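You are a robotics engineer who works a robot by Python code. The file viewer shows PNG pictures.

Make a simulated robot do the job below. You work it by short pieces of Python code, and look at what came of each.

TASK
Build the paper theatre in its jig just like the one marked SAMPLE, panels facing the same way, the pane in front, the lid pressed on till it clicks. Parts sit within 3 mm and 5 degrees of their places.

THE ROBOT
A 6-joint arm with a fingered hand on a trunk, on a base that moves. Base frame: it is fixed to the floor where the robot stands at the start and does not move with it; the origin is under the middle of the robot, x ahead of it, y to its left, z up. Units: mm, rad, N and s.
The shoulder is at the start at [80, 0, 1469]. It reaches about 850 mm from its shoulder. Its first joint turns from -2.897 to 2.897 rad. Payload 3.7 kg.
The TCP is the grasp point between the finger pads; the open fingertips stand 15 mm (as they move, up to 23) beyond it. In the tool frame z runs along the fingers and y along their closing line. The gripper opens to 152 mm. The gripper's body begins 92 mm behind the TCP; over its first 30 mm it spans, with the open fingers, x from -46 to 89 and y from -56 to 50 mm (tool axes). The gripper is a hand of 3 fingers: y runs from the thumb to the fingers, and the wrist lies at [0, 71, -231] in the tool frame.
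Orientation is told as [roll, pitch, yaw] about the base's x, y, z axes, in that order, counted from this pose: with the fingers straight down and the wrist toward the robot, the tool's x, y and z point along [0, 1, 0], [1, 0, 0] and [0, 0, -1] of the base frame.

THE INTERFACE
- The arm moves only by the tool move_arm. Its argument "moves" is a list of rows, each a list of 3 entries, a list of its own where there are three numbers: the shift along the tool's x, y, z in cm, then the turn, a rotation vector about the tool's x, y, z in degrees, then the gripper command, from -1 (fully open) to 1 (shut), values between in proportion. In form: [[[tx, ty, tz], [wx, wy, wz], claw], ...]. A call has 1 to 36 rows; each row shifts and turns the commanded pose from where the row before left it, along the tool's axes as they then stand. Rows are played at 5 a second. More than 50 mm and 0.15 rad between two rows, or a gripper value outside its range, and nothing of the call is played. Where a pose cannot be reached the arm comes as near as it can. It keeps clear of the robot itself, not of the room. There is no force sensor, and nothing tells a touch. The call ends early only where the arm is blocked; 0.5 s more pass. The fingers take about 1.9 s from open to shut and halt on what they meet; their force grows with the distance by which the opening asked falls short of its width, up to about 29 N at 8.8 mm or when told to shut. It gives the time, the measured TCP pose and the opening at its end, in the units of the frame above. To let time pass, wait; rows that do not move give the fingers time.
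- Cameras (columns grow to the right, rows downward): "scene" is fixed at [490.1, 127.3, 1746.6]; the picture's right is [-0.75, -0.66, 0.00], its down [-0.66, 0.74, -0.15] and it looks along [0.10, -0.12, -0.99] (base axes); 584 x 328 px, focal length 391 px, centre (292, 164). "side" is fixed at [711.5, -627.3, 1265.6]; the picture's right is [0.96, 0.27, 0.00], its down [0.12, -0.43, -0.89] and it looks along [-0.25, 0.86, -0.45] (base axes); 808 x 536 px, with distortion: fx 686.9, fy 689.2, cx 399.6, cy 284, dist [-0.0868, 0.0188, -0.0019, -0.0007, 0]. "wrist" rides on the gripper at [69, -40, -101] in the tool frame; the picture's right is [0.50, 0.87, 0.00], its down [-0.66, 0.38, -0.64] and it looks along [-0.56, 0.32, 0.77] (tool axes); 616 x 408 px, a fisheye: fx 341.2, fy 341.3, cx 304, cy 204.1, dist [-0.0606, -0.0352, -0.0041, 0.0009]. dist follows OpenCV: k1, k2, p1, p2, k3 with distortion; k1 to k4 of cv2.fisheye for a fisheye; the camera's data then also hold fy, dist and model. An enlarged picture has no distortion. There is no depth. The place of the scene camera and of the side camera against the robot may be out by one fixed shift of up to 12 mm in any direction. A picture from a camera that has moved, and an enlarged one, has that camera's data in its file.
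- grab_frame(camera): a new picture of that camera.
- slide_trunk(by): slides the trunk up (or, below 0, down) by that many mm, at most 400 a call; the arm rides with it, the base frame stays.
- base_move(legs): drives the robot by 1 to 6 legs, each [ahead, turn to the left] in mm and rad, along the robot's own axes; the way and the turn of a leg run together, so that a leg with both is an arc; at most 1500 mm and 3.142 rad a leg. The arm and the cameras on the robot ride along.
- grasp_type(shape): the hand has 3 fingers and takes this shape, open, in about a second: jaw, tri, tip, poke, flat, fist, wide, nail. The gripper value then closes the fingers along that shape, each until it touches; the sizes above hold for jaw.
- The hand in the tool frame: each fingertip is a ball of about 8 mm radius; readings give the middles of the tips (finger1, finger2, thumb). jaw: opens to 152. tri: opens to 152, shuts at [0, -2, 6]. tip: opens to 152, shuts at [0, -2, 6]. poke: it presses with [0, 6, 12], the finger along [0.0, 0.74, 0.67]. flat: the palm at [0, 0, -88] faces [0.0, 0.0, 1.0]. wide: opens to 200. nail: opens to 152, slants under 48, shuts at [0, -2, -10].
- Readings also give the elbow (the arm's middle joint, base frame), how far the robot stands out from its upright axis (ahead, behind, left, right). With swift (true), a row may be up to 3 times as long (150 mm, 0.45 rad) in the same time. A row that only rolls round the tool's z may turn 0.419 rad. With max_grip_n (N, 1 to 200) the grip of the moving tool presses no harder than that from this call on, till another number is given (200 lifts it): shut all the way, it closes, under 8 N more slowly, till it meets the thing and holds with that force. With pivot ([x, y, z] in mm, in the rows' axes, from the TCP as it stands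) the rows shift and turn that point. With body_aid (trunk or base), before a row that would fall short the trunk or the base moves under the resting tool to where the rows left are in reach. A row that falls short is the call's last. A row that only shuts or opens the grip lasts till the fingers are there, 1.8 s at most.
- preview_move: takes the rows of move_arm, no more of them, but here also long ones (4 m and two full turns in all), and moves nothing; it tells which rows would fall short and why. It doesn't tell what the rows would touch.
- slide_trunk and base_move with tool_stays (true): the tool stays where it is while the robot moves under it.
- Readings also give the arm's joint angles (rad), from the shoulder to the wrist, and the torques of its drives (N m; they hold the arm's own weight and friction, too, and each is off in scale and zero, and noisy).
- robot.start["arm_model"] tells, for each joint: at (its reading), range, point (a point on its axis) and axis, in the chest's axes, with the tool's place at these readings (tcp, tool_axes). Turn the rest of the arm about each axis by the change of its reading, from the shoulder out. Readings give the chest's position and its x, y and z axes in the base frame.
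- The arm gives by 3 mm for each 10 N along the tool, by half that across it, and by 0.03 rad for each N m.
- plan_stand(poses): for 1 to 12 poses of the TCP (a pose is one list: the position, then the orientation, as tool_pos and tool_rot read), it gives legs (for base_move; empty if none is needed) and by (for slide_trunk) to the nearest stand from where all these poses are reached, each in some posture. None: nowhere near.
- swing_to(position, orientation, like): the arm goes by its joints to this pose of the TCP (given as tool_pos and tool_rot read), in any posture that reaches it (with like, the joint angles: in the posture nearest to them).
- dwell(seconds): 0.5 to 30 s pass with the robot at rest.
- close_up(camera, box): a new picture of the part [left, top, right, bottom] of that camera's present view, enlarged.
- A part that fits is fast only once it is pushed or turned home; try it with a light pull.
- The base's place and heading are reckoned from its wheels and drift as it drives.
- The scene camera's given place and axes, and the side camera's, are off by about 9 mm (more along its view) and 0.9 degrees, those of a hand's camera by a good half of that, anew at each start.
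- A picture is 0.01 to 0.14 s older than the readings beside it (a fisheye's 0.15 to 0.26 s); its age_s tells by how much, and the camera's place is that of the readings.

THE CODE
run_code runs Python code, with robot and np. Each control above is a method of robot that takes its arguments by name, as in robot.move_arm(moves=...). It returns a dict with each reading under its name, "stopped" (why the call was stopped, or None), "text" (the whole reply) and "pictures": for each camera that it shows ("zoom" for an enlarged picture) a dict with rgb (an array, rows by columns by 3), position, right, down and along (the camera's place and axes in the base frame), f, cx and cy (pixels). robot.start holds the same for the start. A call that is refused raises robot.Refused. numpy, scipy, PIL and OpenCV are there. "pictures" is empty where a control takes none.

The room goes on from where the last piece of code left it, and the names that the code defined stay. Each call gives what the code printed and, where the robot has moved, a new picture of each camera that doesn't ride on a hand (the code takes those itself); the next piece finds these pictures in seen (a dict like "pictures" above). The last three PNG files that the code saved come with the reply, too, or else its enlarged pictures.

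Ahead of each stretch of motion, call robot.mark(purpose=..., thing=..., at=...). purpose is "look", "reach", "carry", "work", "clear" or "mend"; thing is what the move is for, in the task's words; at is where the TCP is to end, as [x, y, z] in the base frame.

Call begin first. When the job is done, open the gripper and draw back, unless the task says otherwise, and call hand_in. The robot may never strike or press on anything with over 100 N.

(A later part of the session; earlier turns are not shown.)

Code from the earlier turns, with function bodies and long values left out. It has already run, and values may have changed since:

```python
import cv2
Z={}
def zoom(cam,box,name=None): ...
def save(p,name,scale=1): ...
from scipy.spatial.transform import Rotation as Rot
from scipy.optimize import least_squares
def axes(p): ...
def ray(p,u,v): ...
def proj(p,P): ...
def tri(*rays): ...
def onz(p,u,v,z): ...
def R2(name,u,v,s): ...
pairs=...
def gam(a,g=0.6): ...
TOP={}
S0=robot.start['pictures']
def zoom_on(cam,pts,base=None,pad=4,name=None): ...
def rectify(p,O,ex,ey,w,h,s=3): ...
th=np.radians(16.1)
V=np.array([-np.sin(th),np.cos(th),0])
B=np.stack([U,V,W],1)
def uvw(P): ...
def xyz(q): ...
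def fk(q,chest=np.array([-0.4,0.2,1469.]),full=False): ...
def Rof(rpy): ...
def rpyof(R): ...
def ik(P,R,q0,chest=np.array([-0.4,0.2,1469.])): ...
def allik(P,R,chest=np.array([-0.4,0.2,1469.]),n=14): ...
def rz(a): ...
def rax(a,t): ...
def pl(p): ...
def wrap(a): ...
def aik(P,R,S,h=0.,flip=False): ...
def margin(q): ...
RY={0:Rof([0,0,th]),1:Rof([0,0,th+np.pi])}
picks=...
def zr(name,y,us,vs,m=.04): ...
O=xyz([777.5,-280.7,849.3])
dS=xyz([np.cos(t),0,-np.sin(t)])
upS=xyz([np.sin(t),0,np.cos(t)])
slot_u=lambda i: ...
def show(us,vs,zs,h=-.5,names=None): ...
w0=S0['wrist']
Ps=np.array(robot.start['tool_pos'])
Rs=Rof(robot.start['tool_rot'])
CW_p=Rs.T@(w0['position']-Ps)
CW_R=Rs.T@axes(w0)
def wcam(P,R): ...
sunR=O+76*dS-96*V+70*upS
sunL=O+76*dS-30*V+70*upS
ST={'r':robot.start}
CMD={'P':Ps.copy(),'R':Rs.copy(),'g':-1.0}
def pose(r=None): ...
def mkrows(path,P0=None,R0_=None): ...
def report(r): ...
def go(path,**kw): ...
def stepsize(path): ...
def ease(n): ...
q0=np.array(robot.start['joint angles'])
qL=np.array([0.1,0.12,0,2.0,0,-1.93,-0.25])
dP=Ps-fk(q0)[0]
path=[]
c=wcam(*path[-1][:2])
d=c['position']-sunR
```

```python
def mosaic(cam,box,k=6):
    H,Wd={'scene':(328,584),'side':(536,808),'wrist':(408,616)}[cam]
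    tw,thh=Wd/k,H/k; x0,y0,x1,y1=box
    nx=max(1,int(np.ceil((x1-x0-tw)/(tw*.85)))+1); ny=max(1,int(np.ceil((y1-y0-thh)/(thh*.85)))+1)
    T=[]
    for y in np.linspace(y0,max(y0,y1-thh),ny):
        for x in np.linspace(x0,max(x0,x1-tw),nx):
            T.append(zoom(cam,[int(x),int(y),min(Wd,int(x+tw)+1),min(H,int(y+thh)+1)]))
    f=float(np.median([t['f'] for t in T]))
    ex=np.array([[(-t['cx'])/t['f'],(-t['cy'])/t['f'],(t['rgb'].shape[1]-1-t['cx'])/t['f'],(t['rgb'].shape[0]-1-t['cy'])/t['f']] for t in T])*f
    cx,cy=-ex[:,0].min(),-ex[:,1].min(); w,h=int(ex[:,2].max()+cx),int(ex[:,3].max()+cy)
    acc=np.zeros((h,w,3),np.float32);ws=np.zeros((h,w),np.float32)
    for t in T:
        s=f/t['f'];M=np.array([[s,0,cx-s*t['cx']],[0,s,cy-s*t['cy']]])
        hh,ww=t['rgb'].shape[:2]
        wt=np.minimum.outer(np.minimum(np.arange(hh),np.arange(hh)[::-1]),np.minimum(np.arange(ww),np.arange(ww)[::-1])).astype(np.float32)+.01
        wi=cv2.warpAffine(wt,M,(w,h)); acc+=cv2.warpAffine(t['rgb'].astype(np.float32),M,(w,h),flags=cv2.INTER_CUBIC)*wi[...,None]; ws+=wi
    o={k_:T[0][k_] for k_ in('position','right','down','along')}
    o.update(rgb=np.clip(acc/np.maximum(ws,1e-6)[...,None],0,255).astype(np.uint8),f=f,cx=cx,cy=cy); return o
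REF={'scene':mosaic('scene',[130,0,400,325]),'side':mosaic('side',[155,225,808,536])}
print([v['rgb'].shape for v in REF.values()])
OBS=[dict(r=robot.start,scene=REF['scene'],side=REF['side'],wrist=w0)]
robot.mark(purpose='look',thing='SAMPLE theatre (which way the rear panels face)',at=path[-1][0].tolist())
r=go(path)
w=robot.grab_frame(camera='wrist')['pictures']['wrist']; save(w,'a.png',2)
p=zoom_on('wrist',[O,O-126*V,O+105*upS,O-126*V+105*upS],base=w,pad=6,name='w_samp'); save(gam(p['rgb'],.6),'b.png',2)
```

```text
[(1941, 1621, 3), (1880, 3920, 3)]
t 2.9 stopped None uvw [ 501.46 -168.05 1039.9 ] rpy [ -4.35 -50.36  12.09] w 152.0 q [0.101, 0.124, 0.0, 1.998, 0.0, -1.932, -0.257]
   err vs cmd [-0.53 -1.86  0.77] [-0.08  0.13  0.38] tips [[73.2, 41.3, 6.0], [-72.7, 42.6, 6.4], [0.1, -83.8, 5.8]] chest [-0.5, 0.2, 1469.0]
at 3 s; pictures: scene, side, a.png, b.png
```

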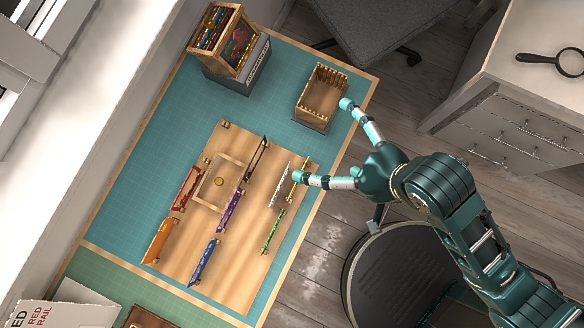

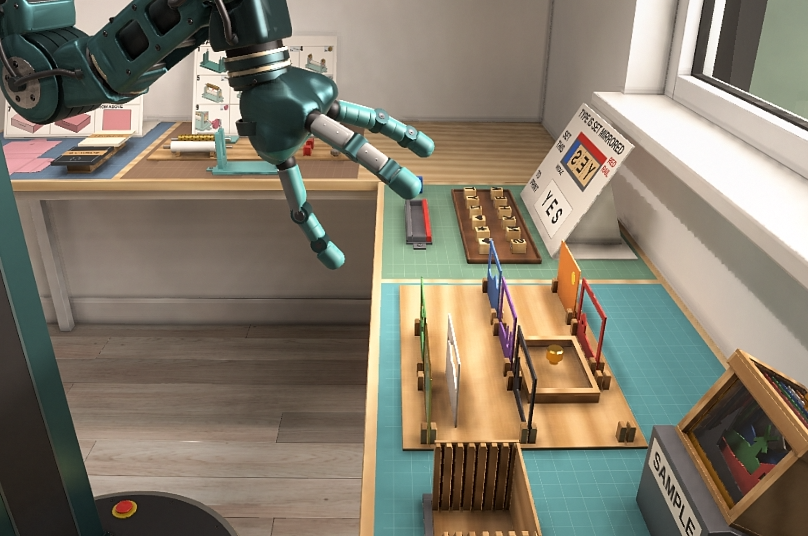

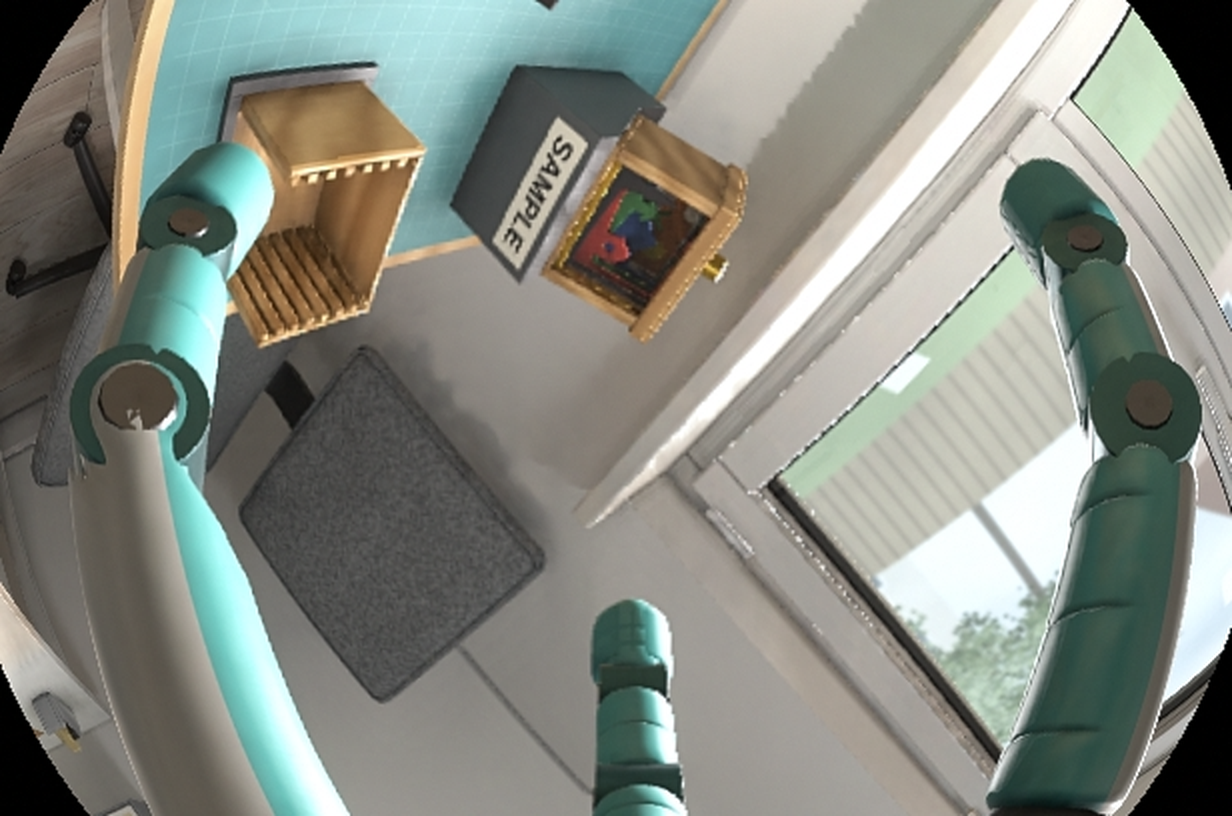

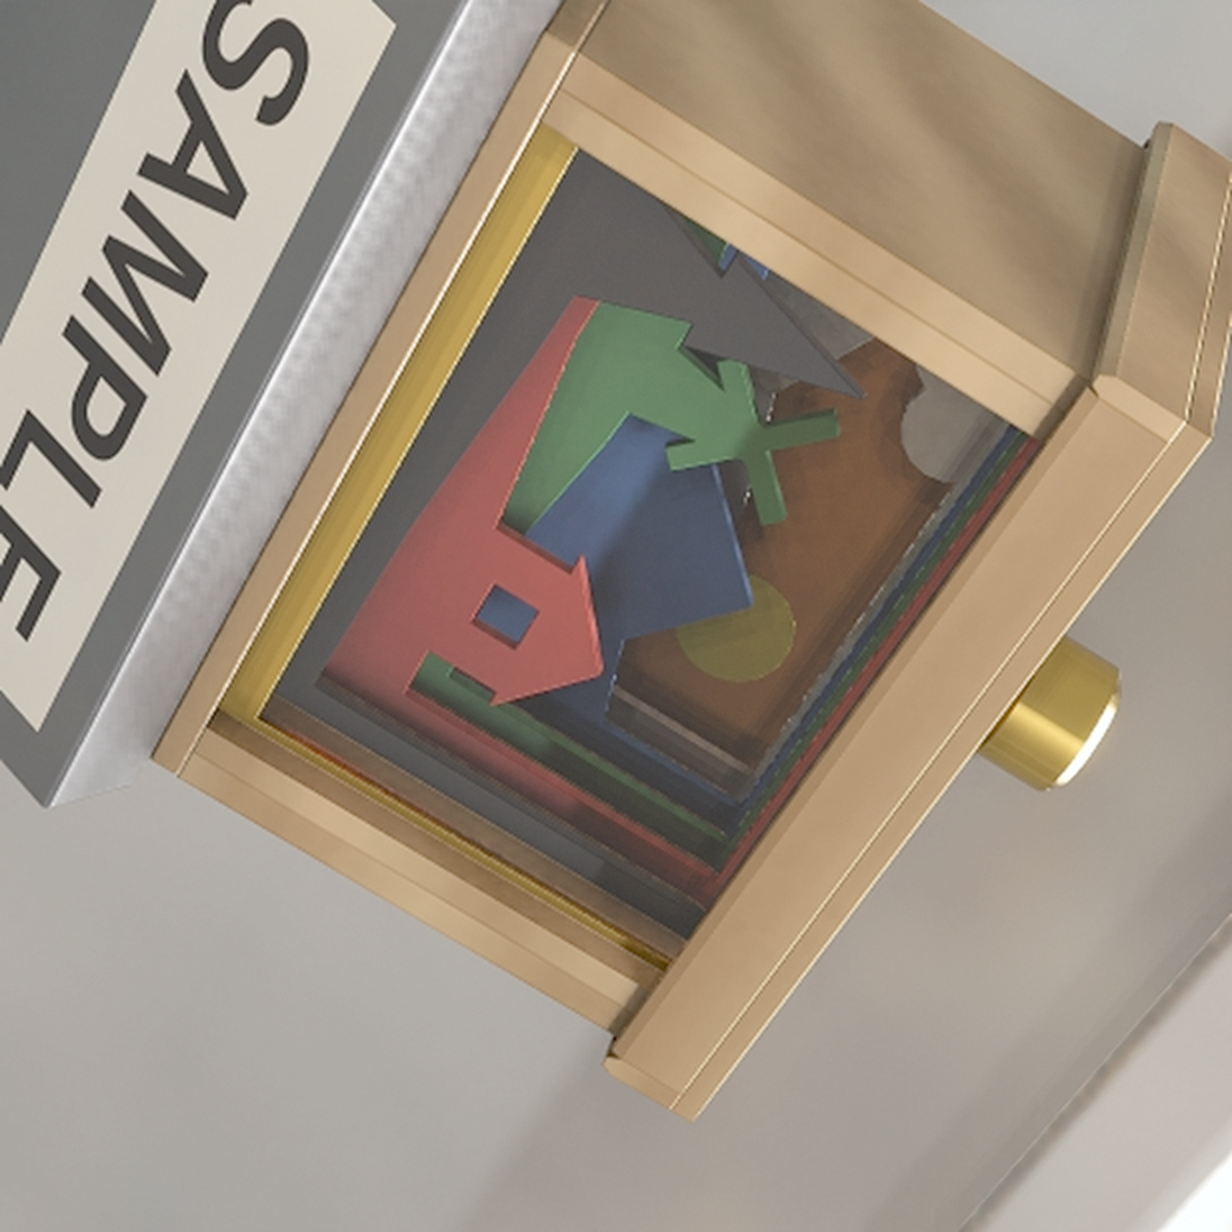

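```python
OBS.append(dict(r=ST['r'],scene=mosaic('scene',[270,50,400,200]),side=mosaic('side',[290,110,450,290]),wrist=mosaic('wrist',[95,20,385,180]),wfull=w))
print(OBS[1]['wrist']['rgb'].shape,OBS[1]['wrist']['f'])
def crop(p,c,half,s,name=None,g=1.,grid=20):
    # crop around pixel c, enlarged s times, with tick labels in the source's pixels
    hw,hh=(half,half) if np.isscalar(half) else half
    x0,y0=int(c[0]-hw),int(c[1]-hh)
    M=np.array([[s,0,-s*x0],[0,s,-s*y0]],float)
    im=cv2.warpAffine(gam(p['rgb'],g),M,(int(2*hw*s),int(2*hh*s)),flags=cv2.INTER_CUBIC)
    im=np.ascontiguousarray(im)
    if grid:
        for x in range((x0//grid+1)*grid,int(x0+2*hw),grid):
            X=int((x-x0)*s); cv2.line(im,(X,0),(X,8),(255,0,255),1); cv2.putText(im,str(x),(X-14,20),0,.4,(255,0,255),1)
        for y in range((y0//grid+1)*grid,int(y0+2*hh),grid):
            Y=int((y-y0)*s); cv2.line(im,(0,Y),(8,Y),(255,0,255),1); cv2.putText(im,str(y),(10,Y+4),0,.4,(255,0,255),1)
    if name: save(im,name)
    return im,(x0,y0,s)
bc=xyz([583,-334,800])
for nm,p,half,s,f in [('scene',REF['scene'],(200,230),3,'a.png'),('side',REF['side'],(400,320),1.7,'b.png'),('wrist',OBS[1]['wrist'],(400,520),1.4,'c.png')]:
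    c=proj(p,bc)[0]
    if nm=='side': c[1]=p['rgb'].shape[0]-320
    im,o=crop(p,c,half,s,f,g=.8,grid=0); print(nm,o)
```

```text
(1516, 2043, 3) 1726.6999999999998
scene (933, 340, 3)
side (1508, 1240, 1.7)
wrist (260, 423, 1.4)
at 3 s; pictures: a.png, b.png, c.png
```

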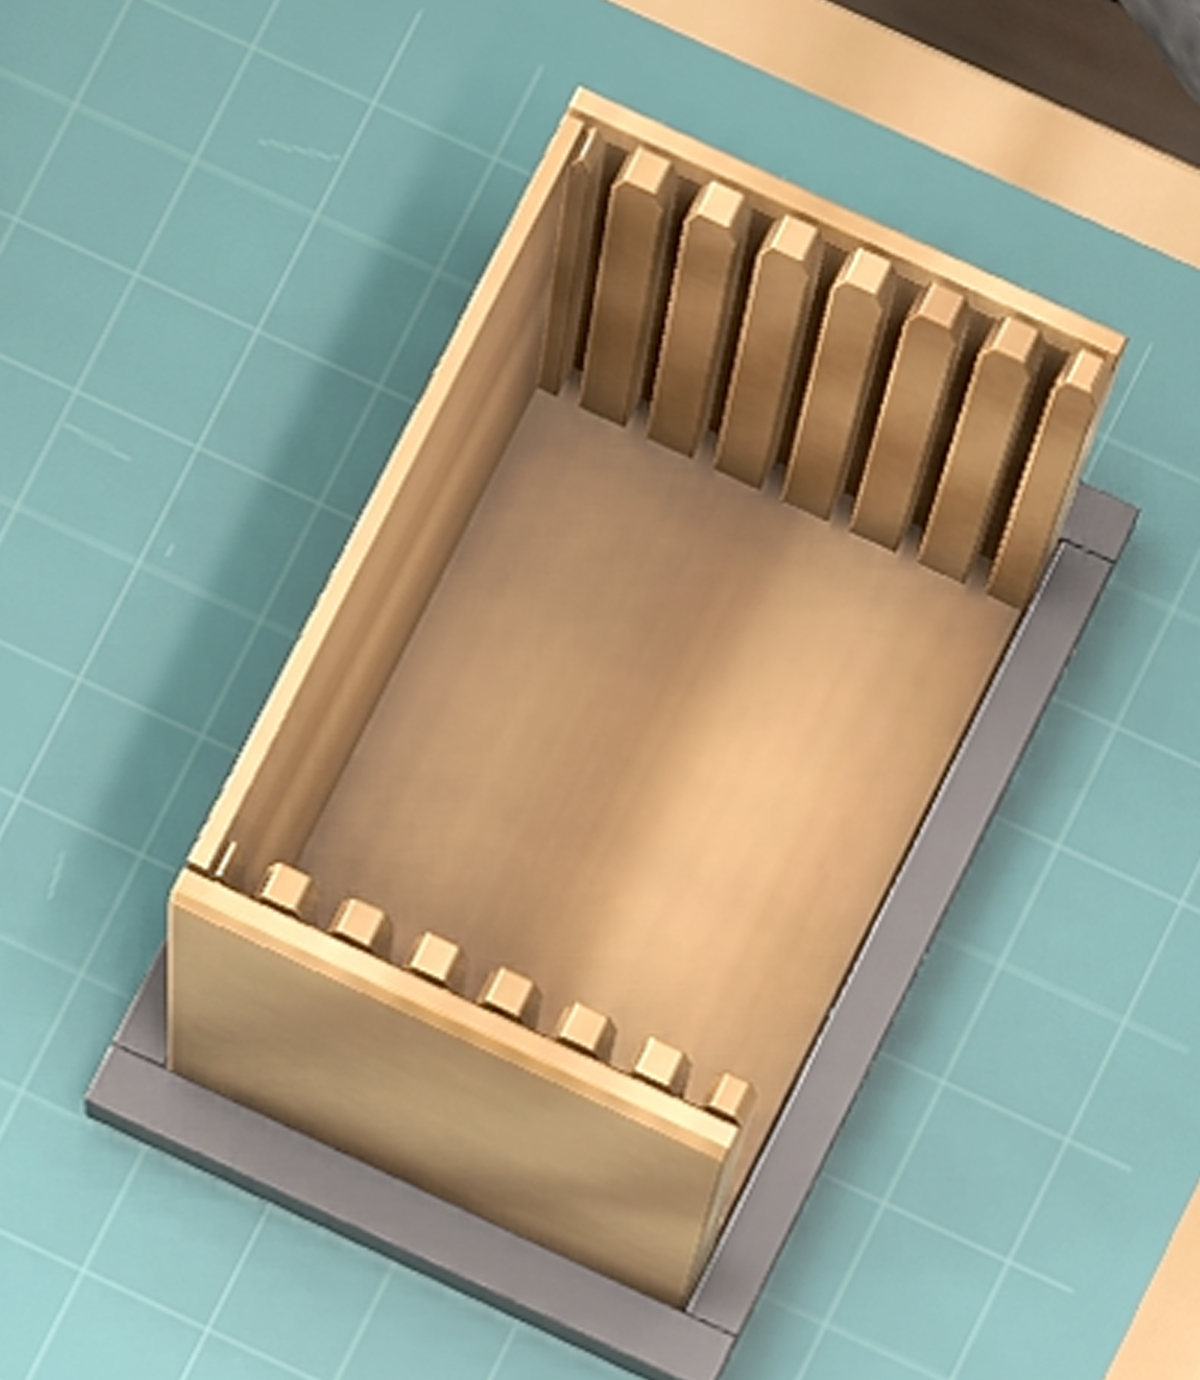

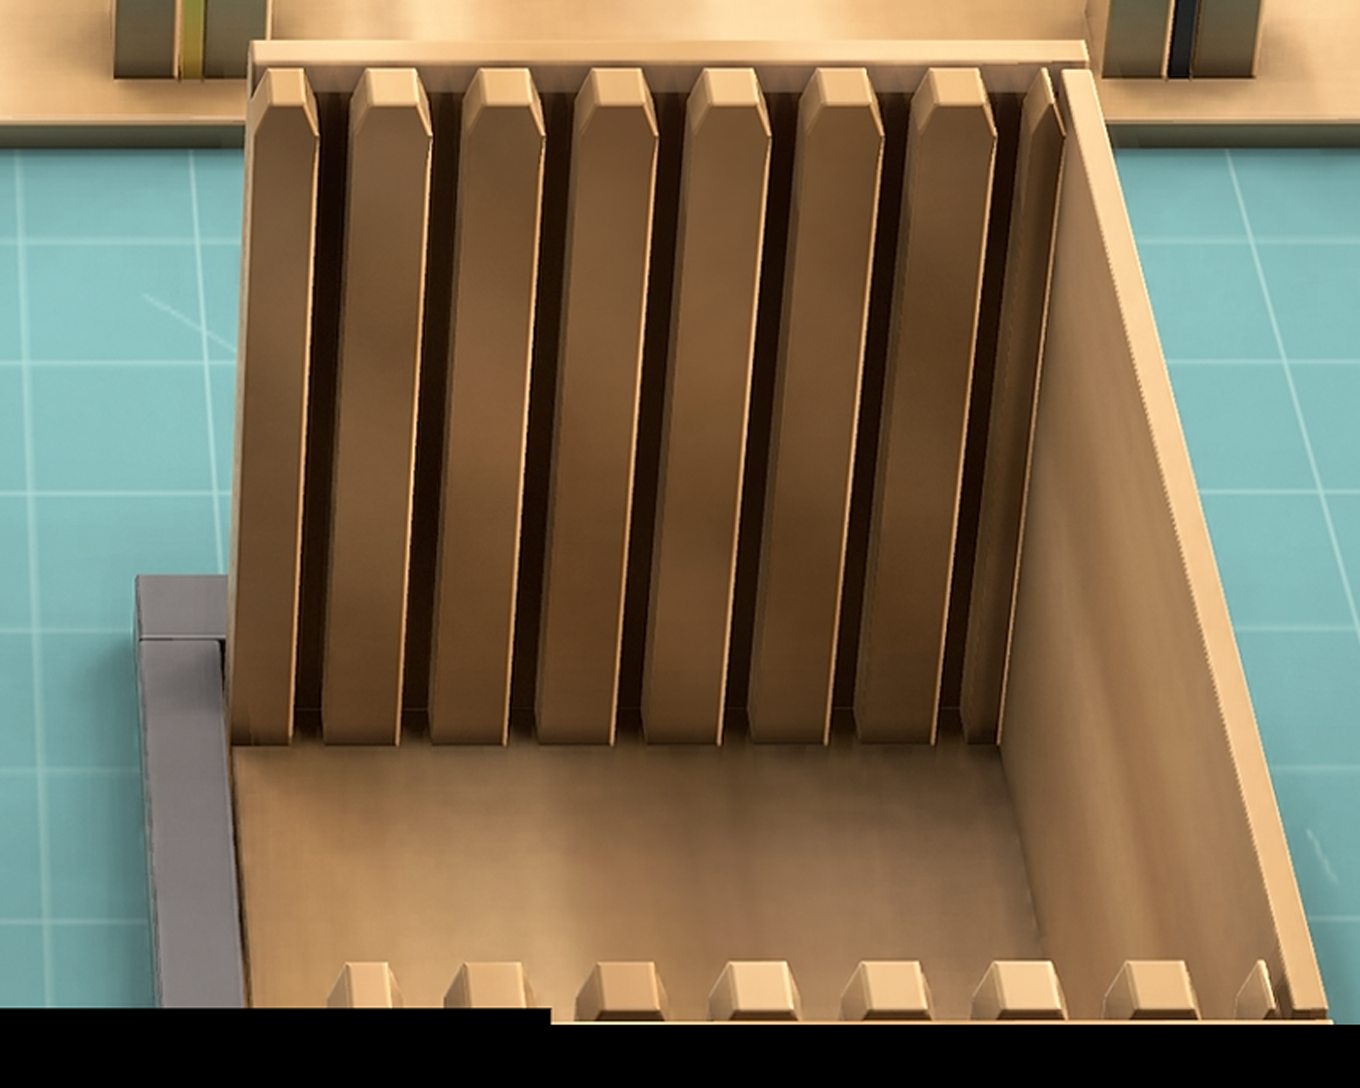

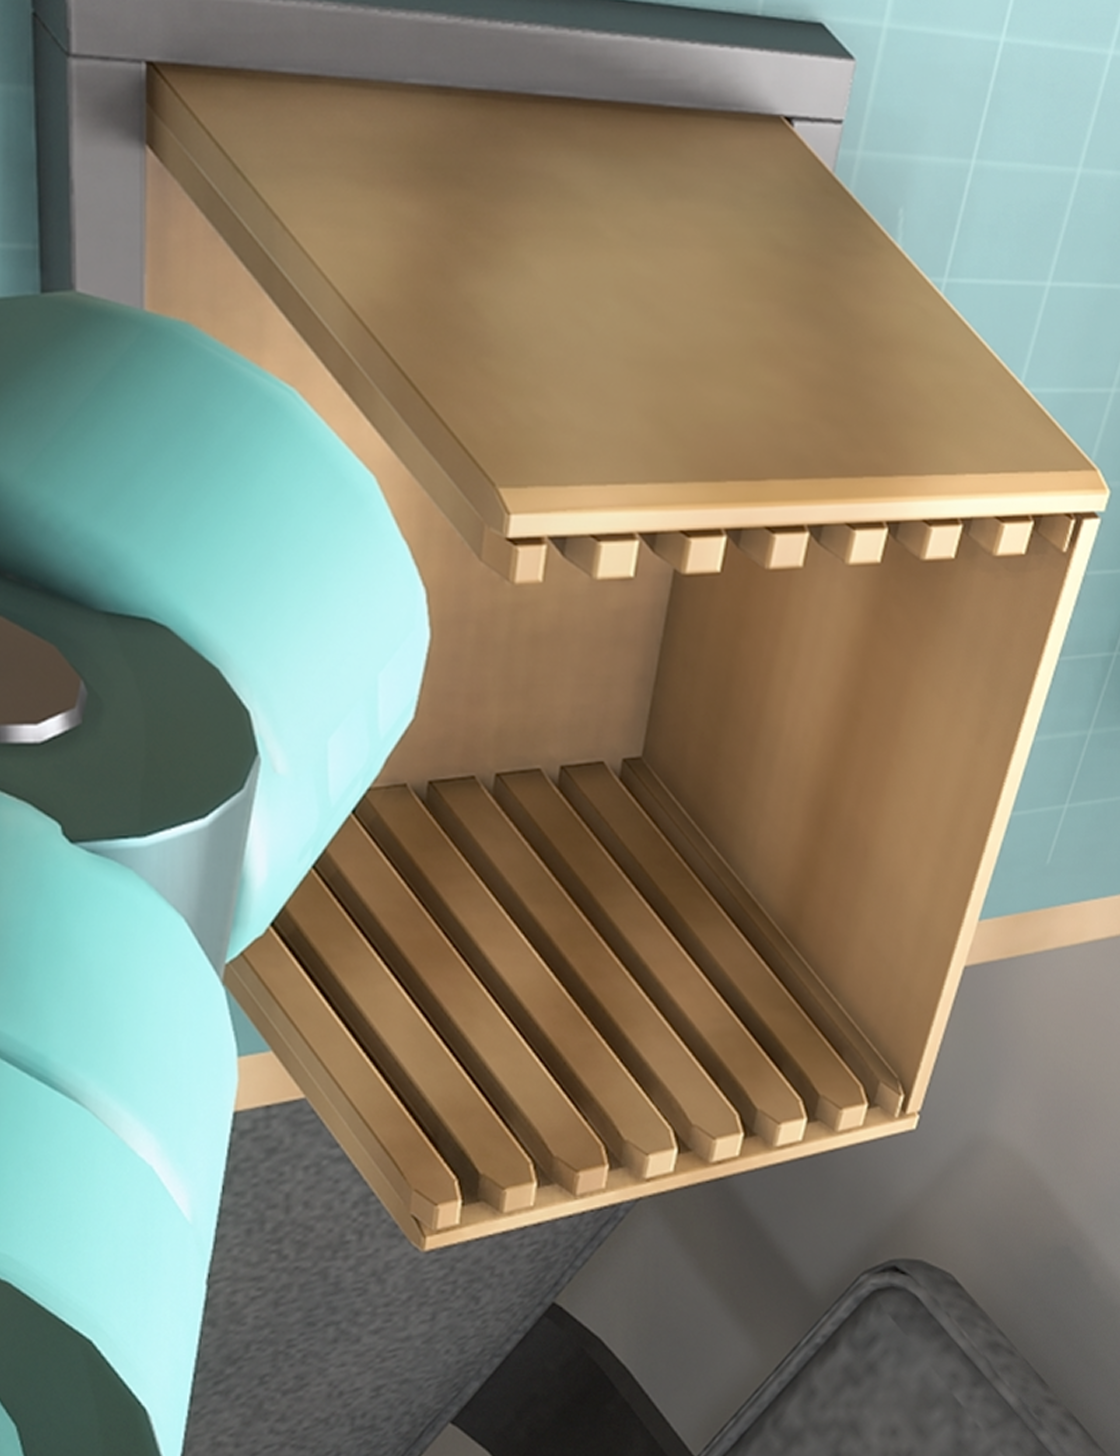

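```python
def cp(o,x,y): return (o[0]+x/o[2],o[1]+y/o[2])
oS,oD,oW=(933,340,3),(1508,1240,1.7),(260,423,1.4)
# box frame: a along depth from front face, b lateral from centre (+ = left), c down from top (negative)
def boxpt(m,a,b,c): 
    return np.array([m['bu'],m['bv'],m['bz']])+rz(m['byaw'])@np.array([a,b,c])
def ribc(m,i): return m['a0']+(i-.5)*m['p']
CL=[] # (cam, pixel, fn)
def add(cam,px,fn,wt=1): CL.append((cam,np.array(px,float),fn,wt))
for cam,o,pts in [('scene',oS,{'no_b':(580,87),'no_f':(1127,339),'fo_b':(177,888),'fi_b':(186,869),'fo_f':(733,1148),'fi_f':(741,1128)}),
                  ('side',oD,{'fo_f':(251,41),'fo_b':(1085,41),'fi_f':(252,60),'fi_b':(1087,60)}),
                  ('w1',oW,{'fo_f':(510,515),'fi_f':(508,533),'fo_b':(1108,491),'fi_b':(1103,510),'no_f':(425,1250),'no_b':(917,1128)})]:
    for k,px in pts.items():
        add(cam,cp(o,*px),lambda m,k=k: boxpt(m,0 if k[-1]=='f' else m['D'],(1 if k[0]=='f' else -1)*(m['Wo'] if k[1]=='o' else m['Wi']),0))
def rib(cam,o,side,i,pf,pb,bottom=False):
    for sg,px in((-1,pf),(1,pb)):
        if bottom: add(cam,cp(o,*px),lambda m,sg=sg: boxpt(m,ribc(m,i)+sg*m['rw'],side*m['Wr'],-m['H']))
        else: add(cam,cp(o,*px),lambda m,sg=sg: boxpt(m,ribc(m,i)+sg*m['rt'],side*m['Wr'],0))
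rib('side',oD,1,1,(366,105),(418,105));rib('side',oD,1,3,(593,105),(645,105));rib('side',oD,1,6,(933,104),(984,104))
rib('side',oD,-1,1,(463,963),(521,963));rib('side',oD,-1,3,(727,962),(786,962));rib('side',oD,-1,6,(1125,961),(1184,961))
rib('side',oD,1,1,(326,744),(399,744),True);rib('side',oD,1,6,(860,744),(934,744),True)
rib('w1',oW,1,1,(595,578),(634,577));rib('w1',oW,1,6,(997,554),(1026,553));rib('w1',oW,-1,1,(504,1189),(535,1184));rib('w1',oW,-1,6,(837,1109),(864,1104))
rib('w1',oW,-1,6,(559,767),(603,762),True);rib('w1',oW,-1,4,(428,782),(476,777),True)
rib('scene',oS,-1,1,(1026,362),(995,347));rib('scene',oS,-1,6,(657,194),(625,180));rib('scene',oS,1,1,(681,1050),(649,1035));rib('scene',oS,1,6,(311,877),(279,862))
rib('scene',oS,-1,1,(965,583),(920,562),True);rib('scene',oS,-1,6,(625,426),(580,405),True)
def toref(name,u,v,s):
    p=Z[name];q=REF['side' if name.startswith('side') else 'scene'];u=(u+.5)/s-.5;v=(v+.5)/s-.5
    return ((u-p['cx'])/p['f']*q['f']+q['cx'],(v-p['cy'])/p['f']*q['f']+q['cy'])
M0=dict(bu=541.5,bv=-334,bz=831.3,byaw=0.,D=83,Wo=61.5,Wi=60,Wr=54,p=11.2,a0=8,rt=2.5,rw=3.9,H=86,PW=117,PT=838,zb=747,ryaw=0.)
for n in TOP:
    c=uvw((TOP[n][0]+TOP[n][1])/2); M0[n+'_u'],M0[n+'_v']=c[:2]
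M0['white_yaw']=.025
def panpt(m,n,a,b,c): return np.array([m[n+'_u'],m[n+'_v'],m['PT']])+rz(m['white_yaw'] if n=='white' else m['ryaw'])@np.array([a,b,c])
for k,(a,b) in pairs.items():
    n=k.split()[0]
    if n in TOP and 'top' in k:
        fn=lambda m,n=n,k=k: panpt(m,n,0,m['PW']/2*(1 if 'far' in k else -1),0)
    else:
        key=k.replace(' ','_'); P=uvw(tri(R2(*a),R2(*b))[0]); M0.update({key+'0':P[0],key+'1':P[1]})
        if 'knob' in k: M0[key+'2']=P[2]
        fn=lambda m,key=key: np.array([m[key+'0'],m[key+'1'],m.get(key+'2',m['zb'])])
    add('scene',toref(*a),fn,.5);add('side',toref(*b),fn,.5)
PIC={'scene':REF['scene'],'side':REF['side'],'w1':OBS[1]['wrist']}
def corr(p,d):
    c=dict(p);A=Rot.from_rotvec(d[3:]).as_matrix()@axes(p);c.update(position=p['position']+d[:3],right=A[:,0],down=A[:,1],along=A[:,2]);return c
keys=list(M0)
def unpack(x): return dict(zip(keys,x[:len(keys)])),{c:x[len(keys)+6*i:len(keys)+6*i+6] for i,c in enumerate(PIC)}
def res(x):
    m,d=unpack(x);r=[]
    for c in PIC:
        L=[k for k in CL if k[0]==c]; P=np.array([B@k[2](m) for k in L])
        r.append(((proj(corr(PIC[c],d[c]),P)-np.array([k[1] for k in L]))*np.array([k[3] for k in L])[:,None]).ravel())
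        r.append(d[c]/np.array([8]*3+[.012]*3)*(1.6 if c=='w1' else 1)*.7)
    return np.concatenate(r)
s=least_squares(res,np.r_[[M0[k] for k in keys],np.zeros(18)],loss='soft_l1',x_scale='jac')
M1,DC=unpack(s.x);print({k:round(float(v),3) for k,v in M1.items()});print({c:(d[:3],np.degrees(d[3:])) for c,d in DC.items()});print(np.sqrt(np.mean(s.fun**2)),np.abs(s.fun).max())
```

```text
{'bu': 551.023, 'bv': -334.075, 'bz': 833.993, 'byaw': -0.003, 'D': 82.886, 'Wo': 63.611, 'Wi': 60.84, 'Wr': 54.25, 'p': 11.145, 'a0': 7.942, 'rt': 2.455, 'rw': 3.852, 'H': 84.714, 'PW': 116.482, 'PT': 840.428, 'zb': 748.977, 'ryaw': -0.002, 'white_u': 585.563, 'white_v': -86.0, 'black_u': 669.385, 'black_v': -116.775, 'red_u': 786.502, 'red_v': 19.255, 'orange_u': 787.155, 'orange_v': 156.413, 'blue_u': 670.67, 'blue_v': 157.248, 'green_u': 553.131, 'green_v': 20.742, 'pane_u': 552.896, 'pane_v': -115.645, 'white_yaw': 0.021, 'white_bot_near0': 587.098, 'white_bot_near1': -143.875, 'board_corner_near_robot0': 522.471, 'board_corner_near_robot1': -181.786, 'board_corner_near_wall0': 809.873, 'board_corner_near_wall1': -182.45, 'board_corner_far_robot0': 524.051, 'board_corner_far_robot1': 232.151, 'knob_top0': 727.504, 'knob_top1': -30.211, 'knob_top2': 787.905}
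{'scene': (array([ 2.  ,  5.33, -1.89]), array([-0.04, -0.59,  0.31])), 'side': (array([-3.63, -0.47,  7.87]), array([-0.12, -0.49, -0.63])), 'w1': (array([ 0.59, -1.76, -1.87]), array([-0.  ,  0.02,  0.22]))}
0.6530959567234481 2.381389680528514
at 3 s; pictures: none, as the robot has not moved
```

```python
def tipsW(r): P,R=pose(r); return [P+R@np.array(t) for t in r['fingertips']]
ims=[];TC=[]
for ob in OBS:
    row=[]
    for cam in ['side','scene']:
        p=corr(ob[cam],DC[cam])
        for t_ in tipsW(ob['r']):
            c=proj(p,t_)[0]; dist=(t_-p['position'])@p['along']; rad=p['f']/dist
            s_=110/(20*rad)
            im,o=crop(p,c,20*rad,s_,grid=0); im=cv2.resize(im,(220,220))
            cc=((c-o[:2])*s_); cv2.circle(im,(int(cc[0]*16),int(cc[1]*16)),int(9.5*5.5*16),(255,0,0),1,cv2.LINE_AA,4); cv2.circle(im,(int(cc[0]),int(cc[1])),2,(255,0,0),-1)
            row.append(im)
    ims.append(np.hstack(row))
save(np.vstack(ims),'a.png')
```

```text
at 3 s; pictures: a.png
```

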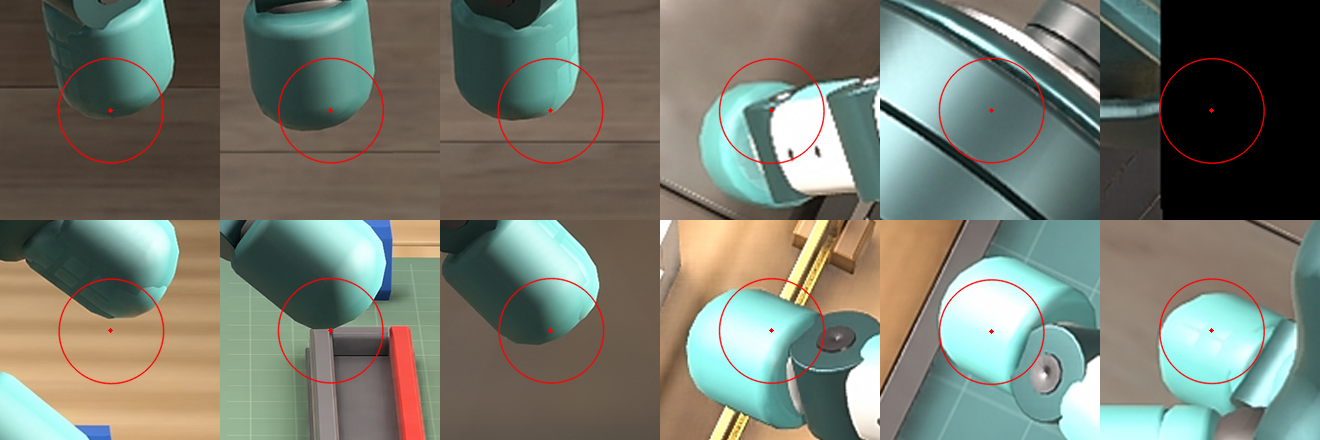

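```python
hA=th-np.radians(80); SA=xyz([352,100,1375]); CA=SA[:2]-80*np.array([np.cos(hA),np.sin(hA)])
qH=aik(xyz([666-3,-118,885]),RY[1],SA,hA); print('hover joints',qH,'base',CA,hA)
def drive(legs,x0,n=20):
    x=np.array(x0,float);T=[x.copy()]
    for L,a in legs:
        for i in range(n):
            h=x[2]+a/n/2; x+=[L/n*np.cos(h),L/n*np.sin(h),a/n]; T.append(x.copy())
    return np.array(T)
x0=ST['r']['robot x, y, heading']; print(x0)
a=1.45
sol=least_squares(lambda L: drive([[L[0],a],[L[1],hA-x0[2]-a]],x0)[-1,:2]-CA,[100,300]).x
legs=[[float(sol[0]),a],[float(sol[1]),float(hA-x0[2]-a)]];print(legs)
PH,RH=fk(qH)
for x in drive(legs,x0)[::4]:
    col=[uvw(np.r_[x[:2],0]+rz(x[2])@np.array([a_,b_,0]))[0] for a_ in(-250,-60) for b_ in(-100,100)]
    print(uvw(np.r_[x[:2],0])[:2],round(np.degrees(x[2]-th)),'col umax',round(max(col)),'hand',uvw(np.r_[x[:2],0]+rz(x[2])@PH))
q0=np.array(ST['r']['joint angles']); dP=pose()[0]-fk(q0)[0]
path=[]
for s in ease(24):
    P,R=fk(q0+(qH-q0)*s); path.append((P+dP*(1-s),R,-1+1.5*s))
print(np.array([uvw(p[0]) for p in path[::3]]),stepsize(path))
print(robot.preview_move(moves=mkrows(path))['text'])
```

```text
hover joints [-0.66  0.11  0.    1.89  0.45 -1.45  2.48] base [275.27 265.53] -1.1152653920243765
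[0.8, 0.4, 0.002]
[[444.1941971369433, 1.45], [-39.57224809666534, -2.5672653920243764]]
[0.88 0.16] -16 col umax -29 hand [409.79 162.48 979.03]
[ 88.63 -11.67] 1 col umax 30 hand [434.06 260.81 979.03]
[176.11   2.09] 17 col umax 148 hand [429.19 361.96 979.03]
[255.99  40.29] 34 col umax 262 hand [395.6  457.5  979.03]
[321.62  99.73] 50 col umax 361 hand [336.1  539.45 979.03]
[367.51 175.46] 67 col umax 436 hand [255.64 600.95 979.03]
[362.73 169.25] 38 col umax 376 hand [474.28 594.83 979.03]
[355.51 166.2 ] 8 col umax 310 hand [661.72 482.1  979.03]
[347.73 167.08] -21 col umax 328 hand [769.62 291.84 979.03]
[341.38 171.67] -51 col umax 381 hand [770.16  73.11 979.03]
[338.11 178.78] -80 col umax 426 hand [ 663.18 -117.67  979.03]
[[ 505.68 -164.64 1040.72]
 [ 519.7  -148.83 1042.64]
 [ 529.79 -123.38 1040.7 ]
 [ 529.8   -86.43 1031.6 ]
 [ 516.85  -37.13 1015.64]
 [ 491.68   21.87  997.89]
 [ 458.91   83.01  984.84]
 [ 426.37  135.82  979.42]] (24, np.float64(23.701283095706458), np.float64(0.11285623435675786))
every row is in reach
fingertips at the last pose, as now bent (base frame): [[413.0, 214.0, 974.0], [269.0, 239.0, 974.0], [363.0, 351.0, 974.0]]
at 3 s; pictures: scene, side
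```

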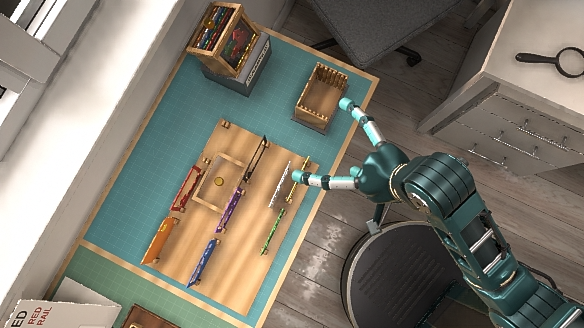

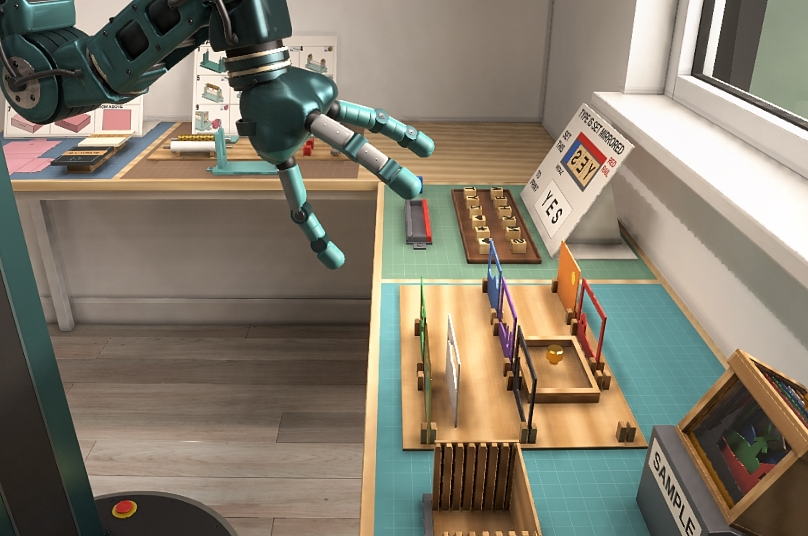

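```python
def gval(wd): return 1-wd/76.
robot.mark(purpose='reach',thing='black panel',at=xyz([663,-118,885]).tolist())
r=go(path)
def hand_pics(r,pad=22):
    ob=dict(r=r)
    for cam in ['side','scene']:
        uv=proj(S0[cam],tipsW(r)); H,Wd=S0[cam]['rgb'].shape[:2]
        l=np.maximum(uv.min(0)-pad,0);h=np.minimum(uv.max(0)+pad,[Wd,H])
        ob[cam]=mosaic(cam,[l[0],l[1],h[0],h[1]])
    return ob
OBS.append(hand_pics(r))
x0=r['robot x, y, heading']; d=CA-np.array(x0[:2]); a=np.arctan2(d[1],d[0])
legs=[[0,float(a-x0[2])],[float(np.linalg.norm(d)),0],[0,float(hA-a)]]; print(legs)
r=robot.base_move(legs=legs); P,R=pose(r); CMD.update(P=P,R=R); report(r); print(r['robot x, y, heading'],r['text'][-300:])
```

```text
t 8.1 stopped None uvw [408.1  162.61 978.7 ] rpy [  0.11  -0.23 -99.92] w 38.6 q [-0.667, 0.108, 0.0, 1.888, 0.443, -1.456, 2.482]
   err vs cmd [-1.14  1.1  -0.33] [-0.26  0.    0.08] tips [[23.1, 14.9, 6.0], [-22.9, 13.7, 5.3], [-0.4, -27.2, 6.1]] chest [-0.5, 0.3, 1469.0]
[[0, 0.7661042243776874], [381.6136822980682, 0], [0, -1.883369616402064]]
t 16.9 stopped None uvw [ 654.06 -125.82  978.9 ] rpy [   0.     -0.17 -165.99] w 39.1 q [-0.663, 0.112, 0.0, 1.888, 0.447, -1.457, 2.48]
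   err vs cmd [0. 0. 0.] [0. 0. 0.] tips [[24.1, 14.4, 5.7], [-23.6, 13.8, 7.2], [-0.4, -27.2, 6.1]] chest [274.7, 269.7, 1468.3]
[279.0, 272.4, -1.155] 2, 0.45, 0.41, -0.07]
elbow: [374.5, 161.9, 1131.9]
trunk travel left (down, up): [-829.0, 11.0]
robot x, y, heading: [279.0, 272.4, -1.155]
stands out: [450.0, 268.0, 341.0, 304.0]
chest position: [274.7, 269.7, 1468.3]
chest axes: [[0.4041, -0.9147, 0.0], [0.9147, 0.4041, 0.0001], [0.0, 0.0, 1.0]]
at 17 s; pictures: scene, side, 119_zoom.png, 120_zoom.png
```

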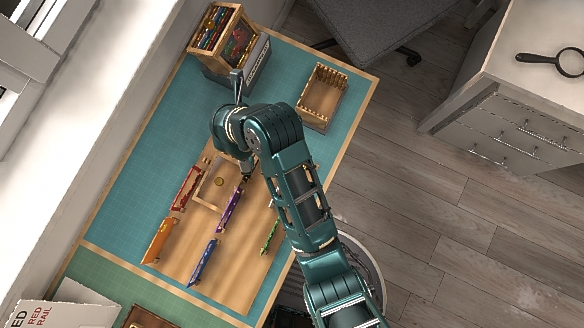

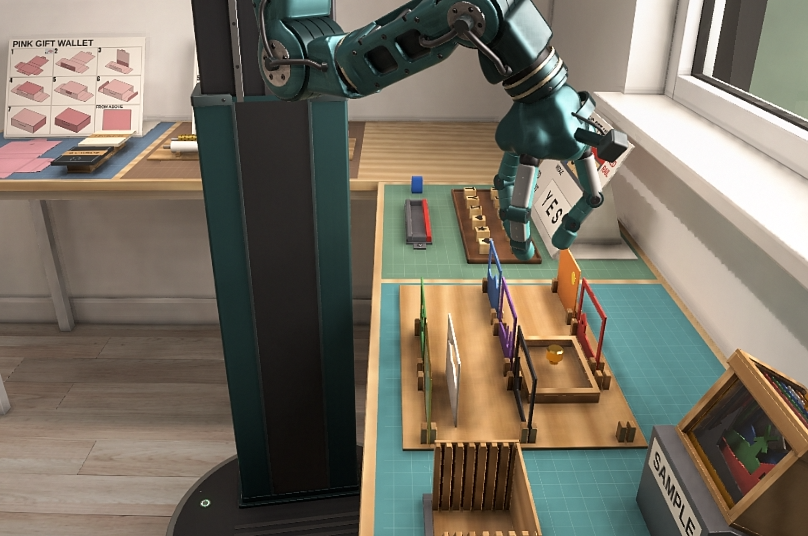

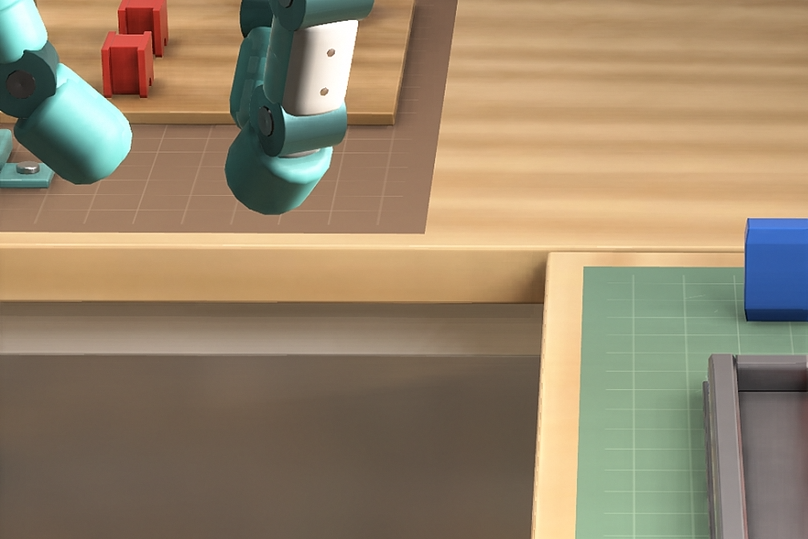

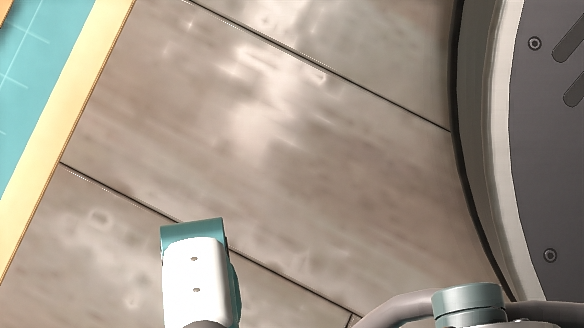

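```python
def wrist_now(): return robot.grab_frame(camera='wrist')['pictures']['wrist']
w=wrist_now(); save(w,'a.png',2)
ob=dict(r=ST['r'],wfull=w,side=mosaic('side',[480,140,620,290]),wrist=mosaic('wrist',[100,0,520,260],k=3)); OBS.append(ob)
save(ob['side'],'b.png'); print(ob['wrist']['rgb'].shape,ob['wrist']['f']); save(ob['wrist'],'c.png')
```

```text
(1141, 1563, 3) 800.2
at 17 s; pictures: a.png, b.png, c.png
```

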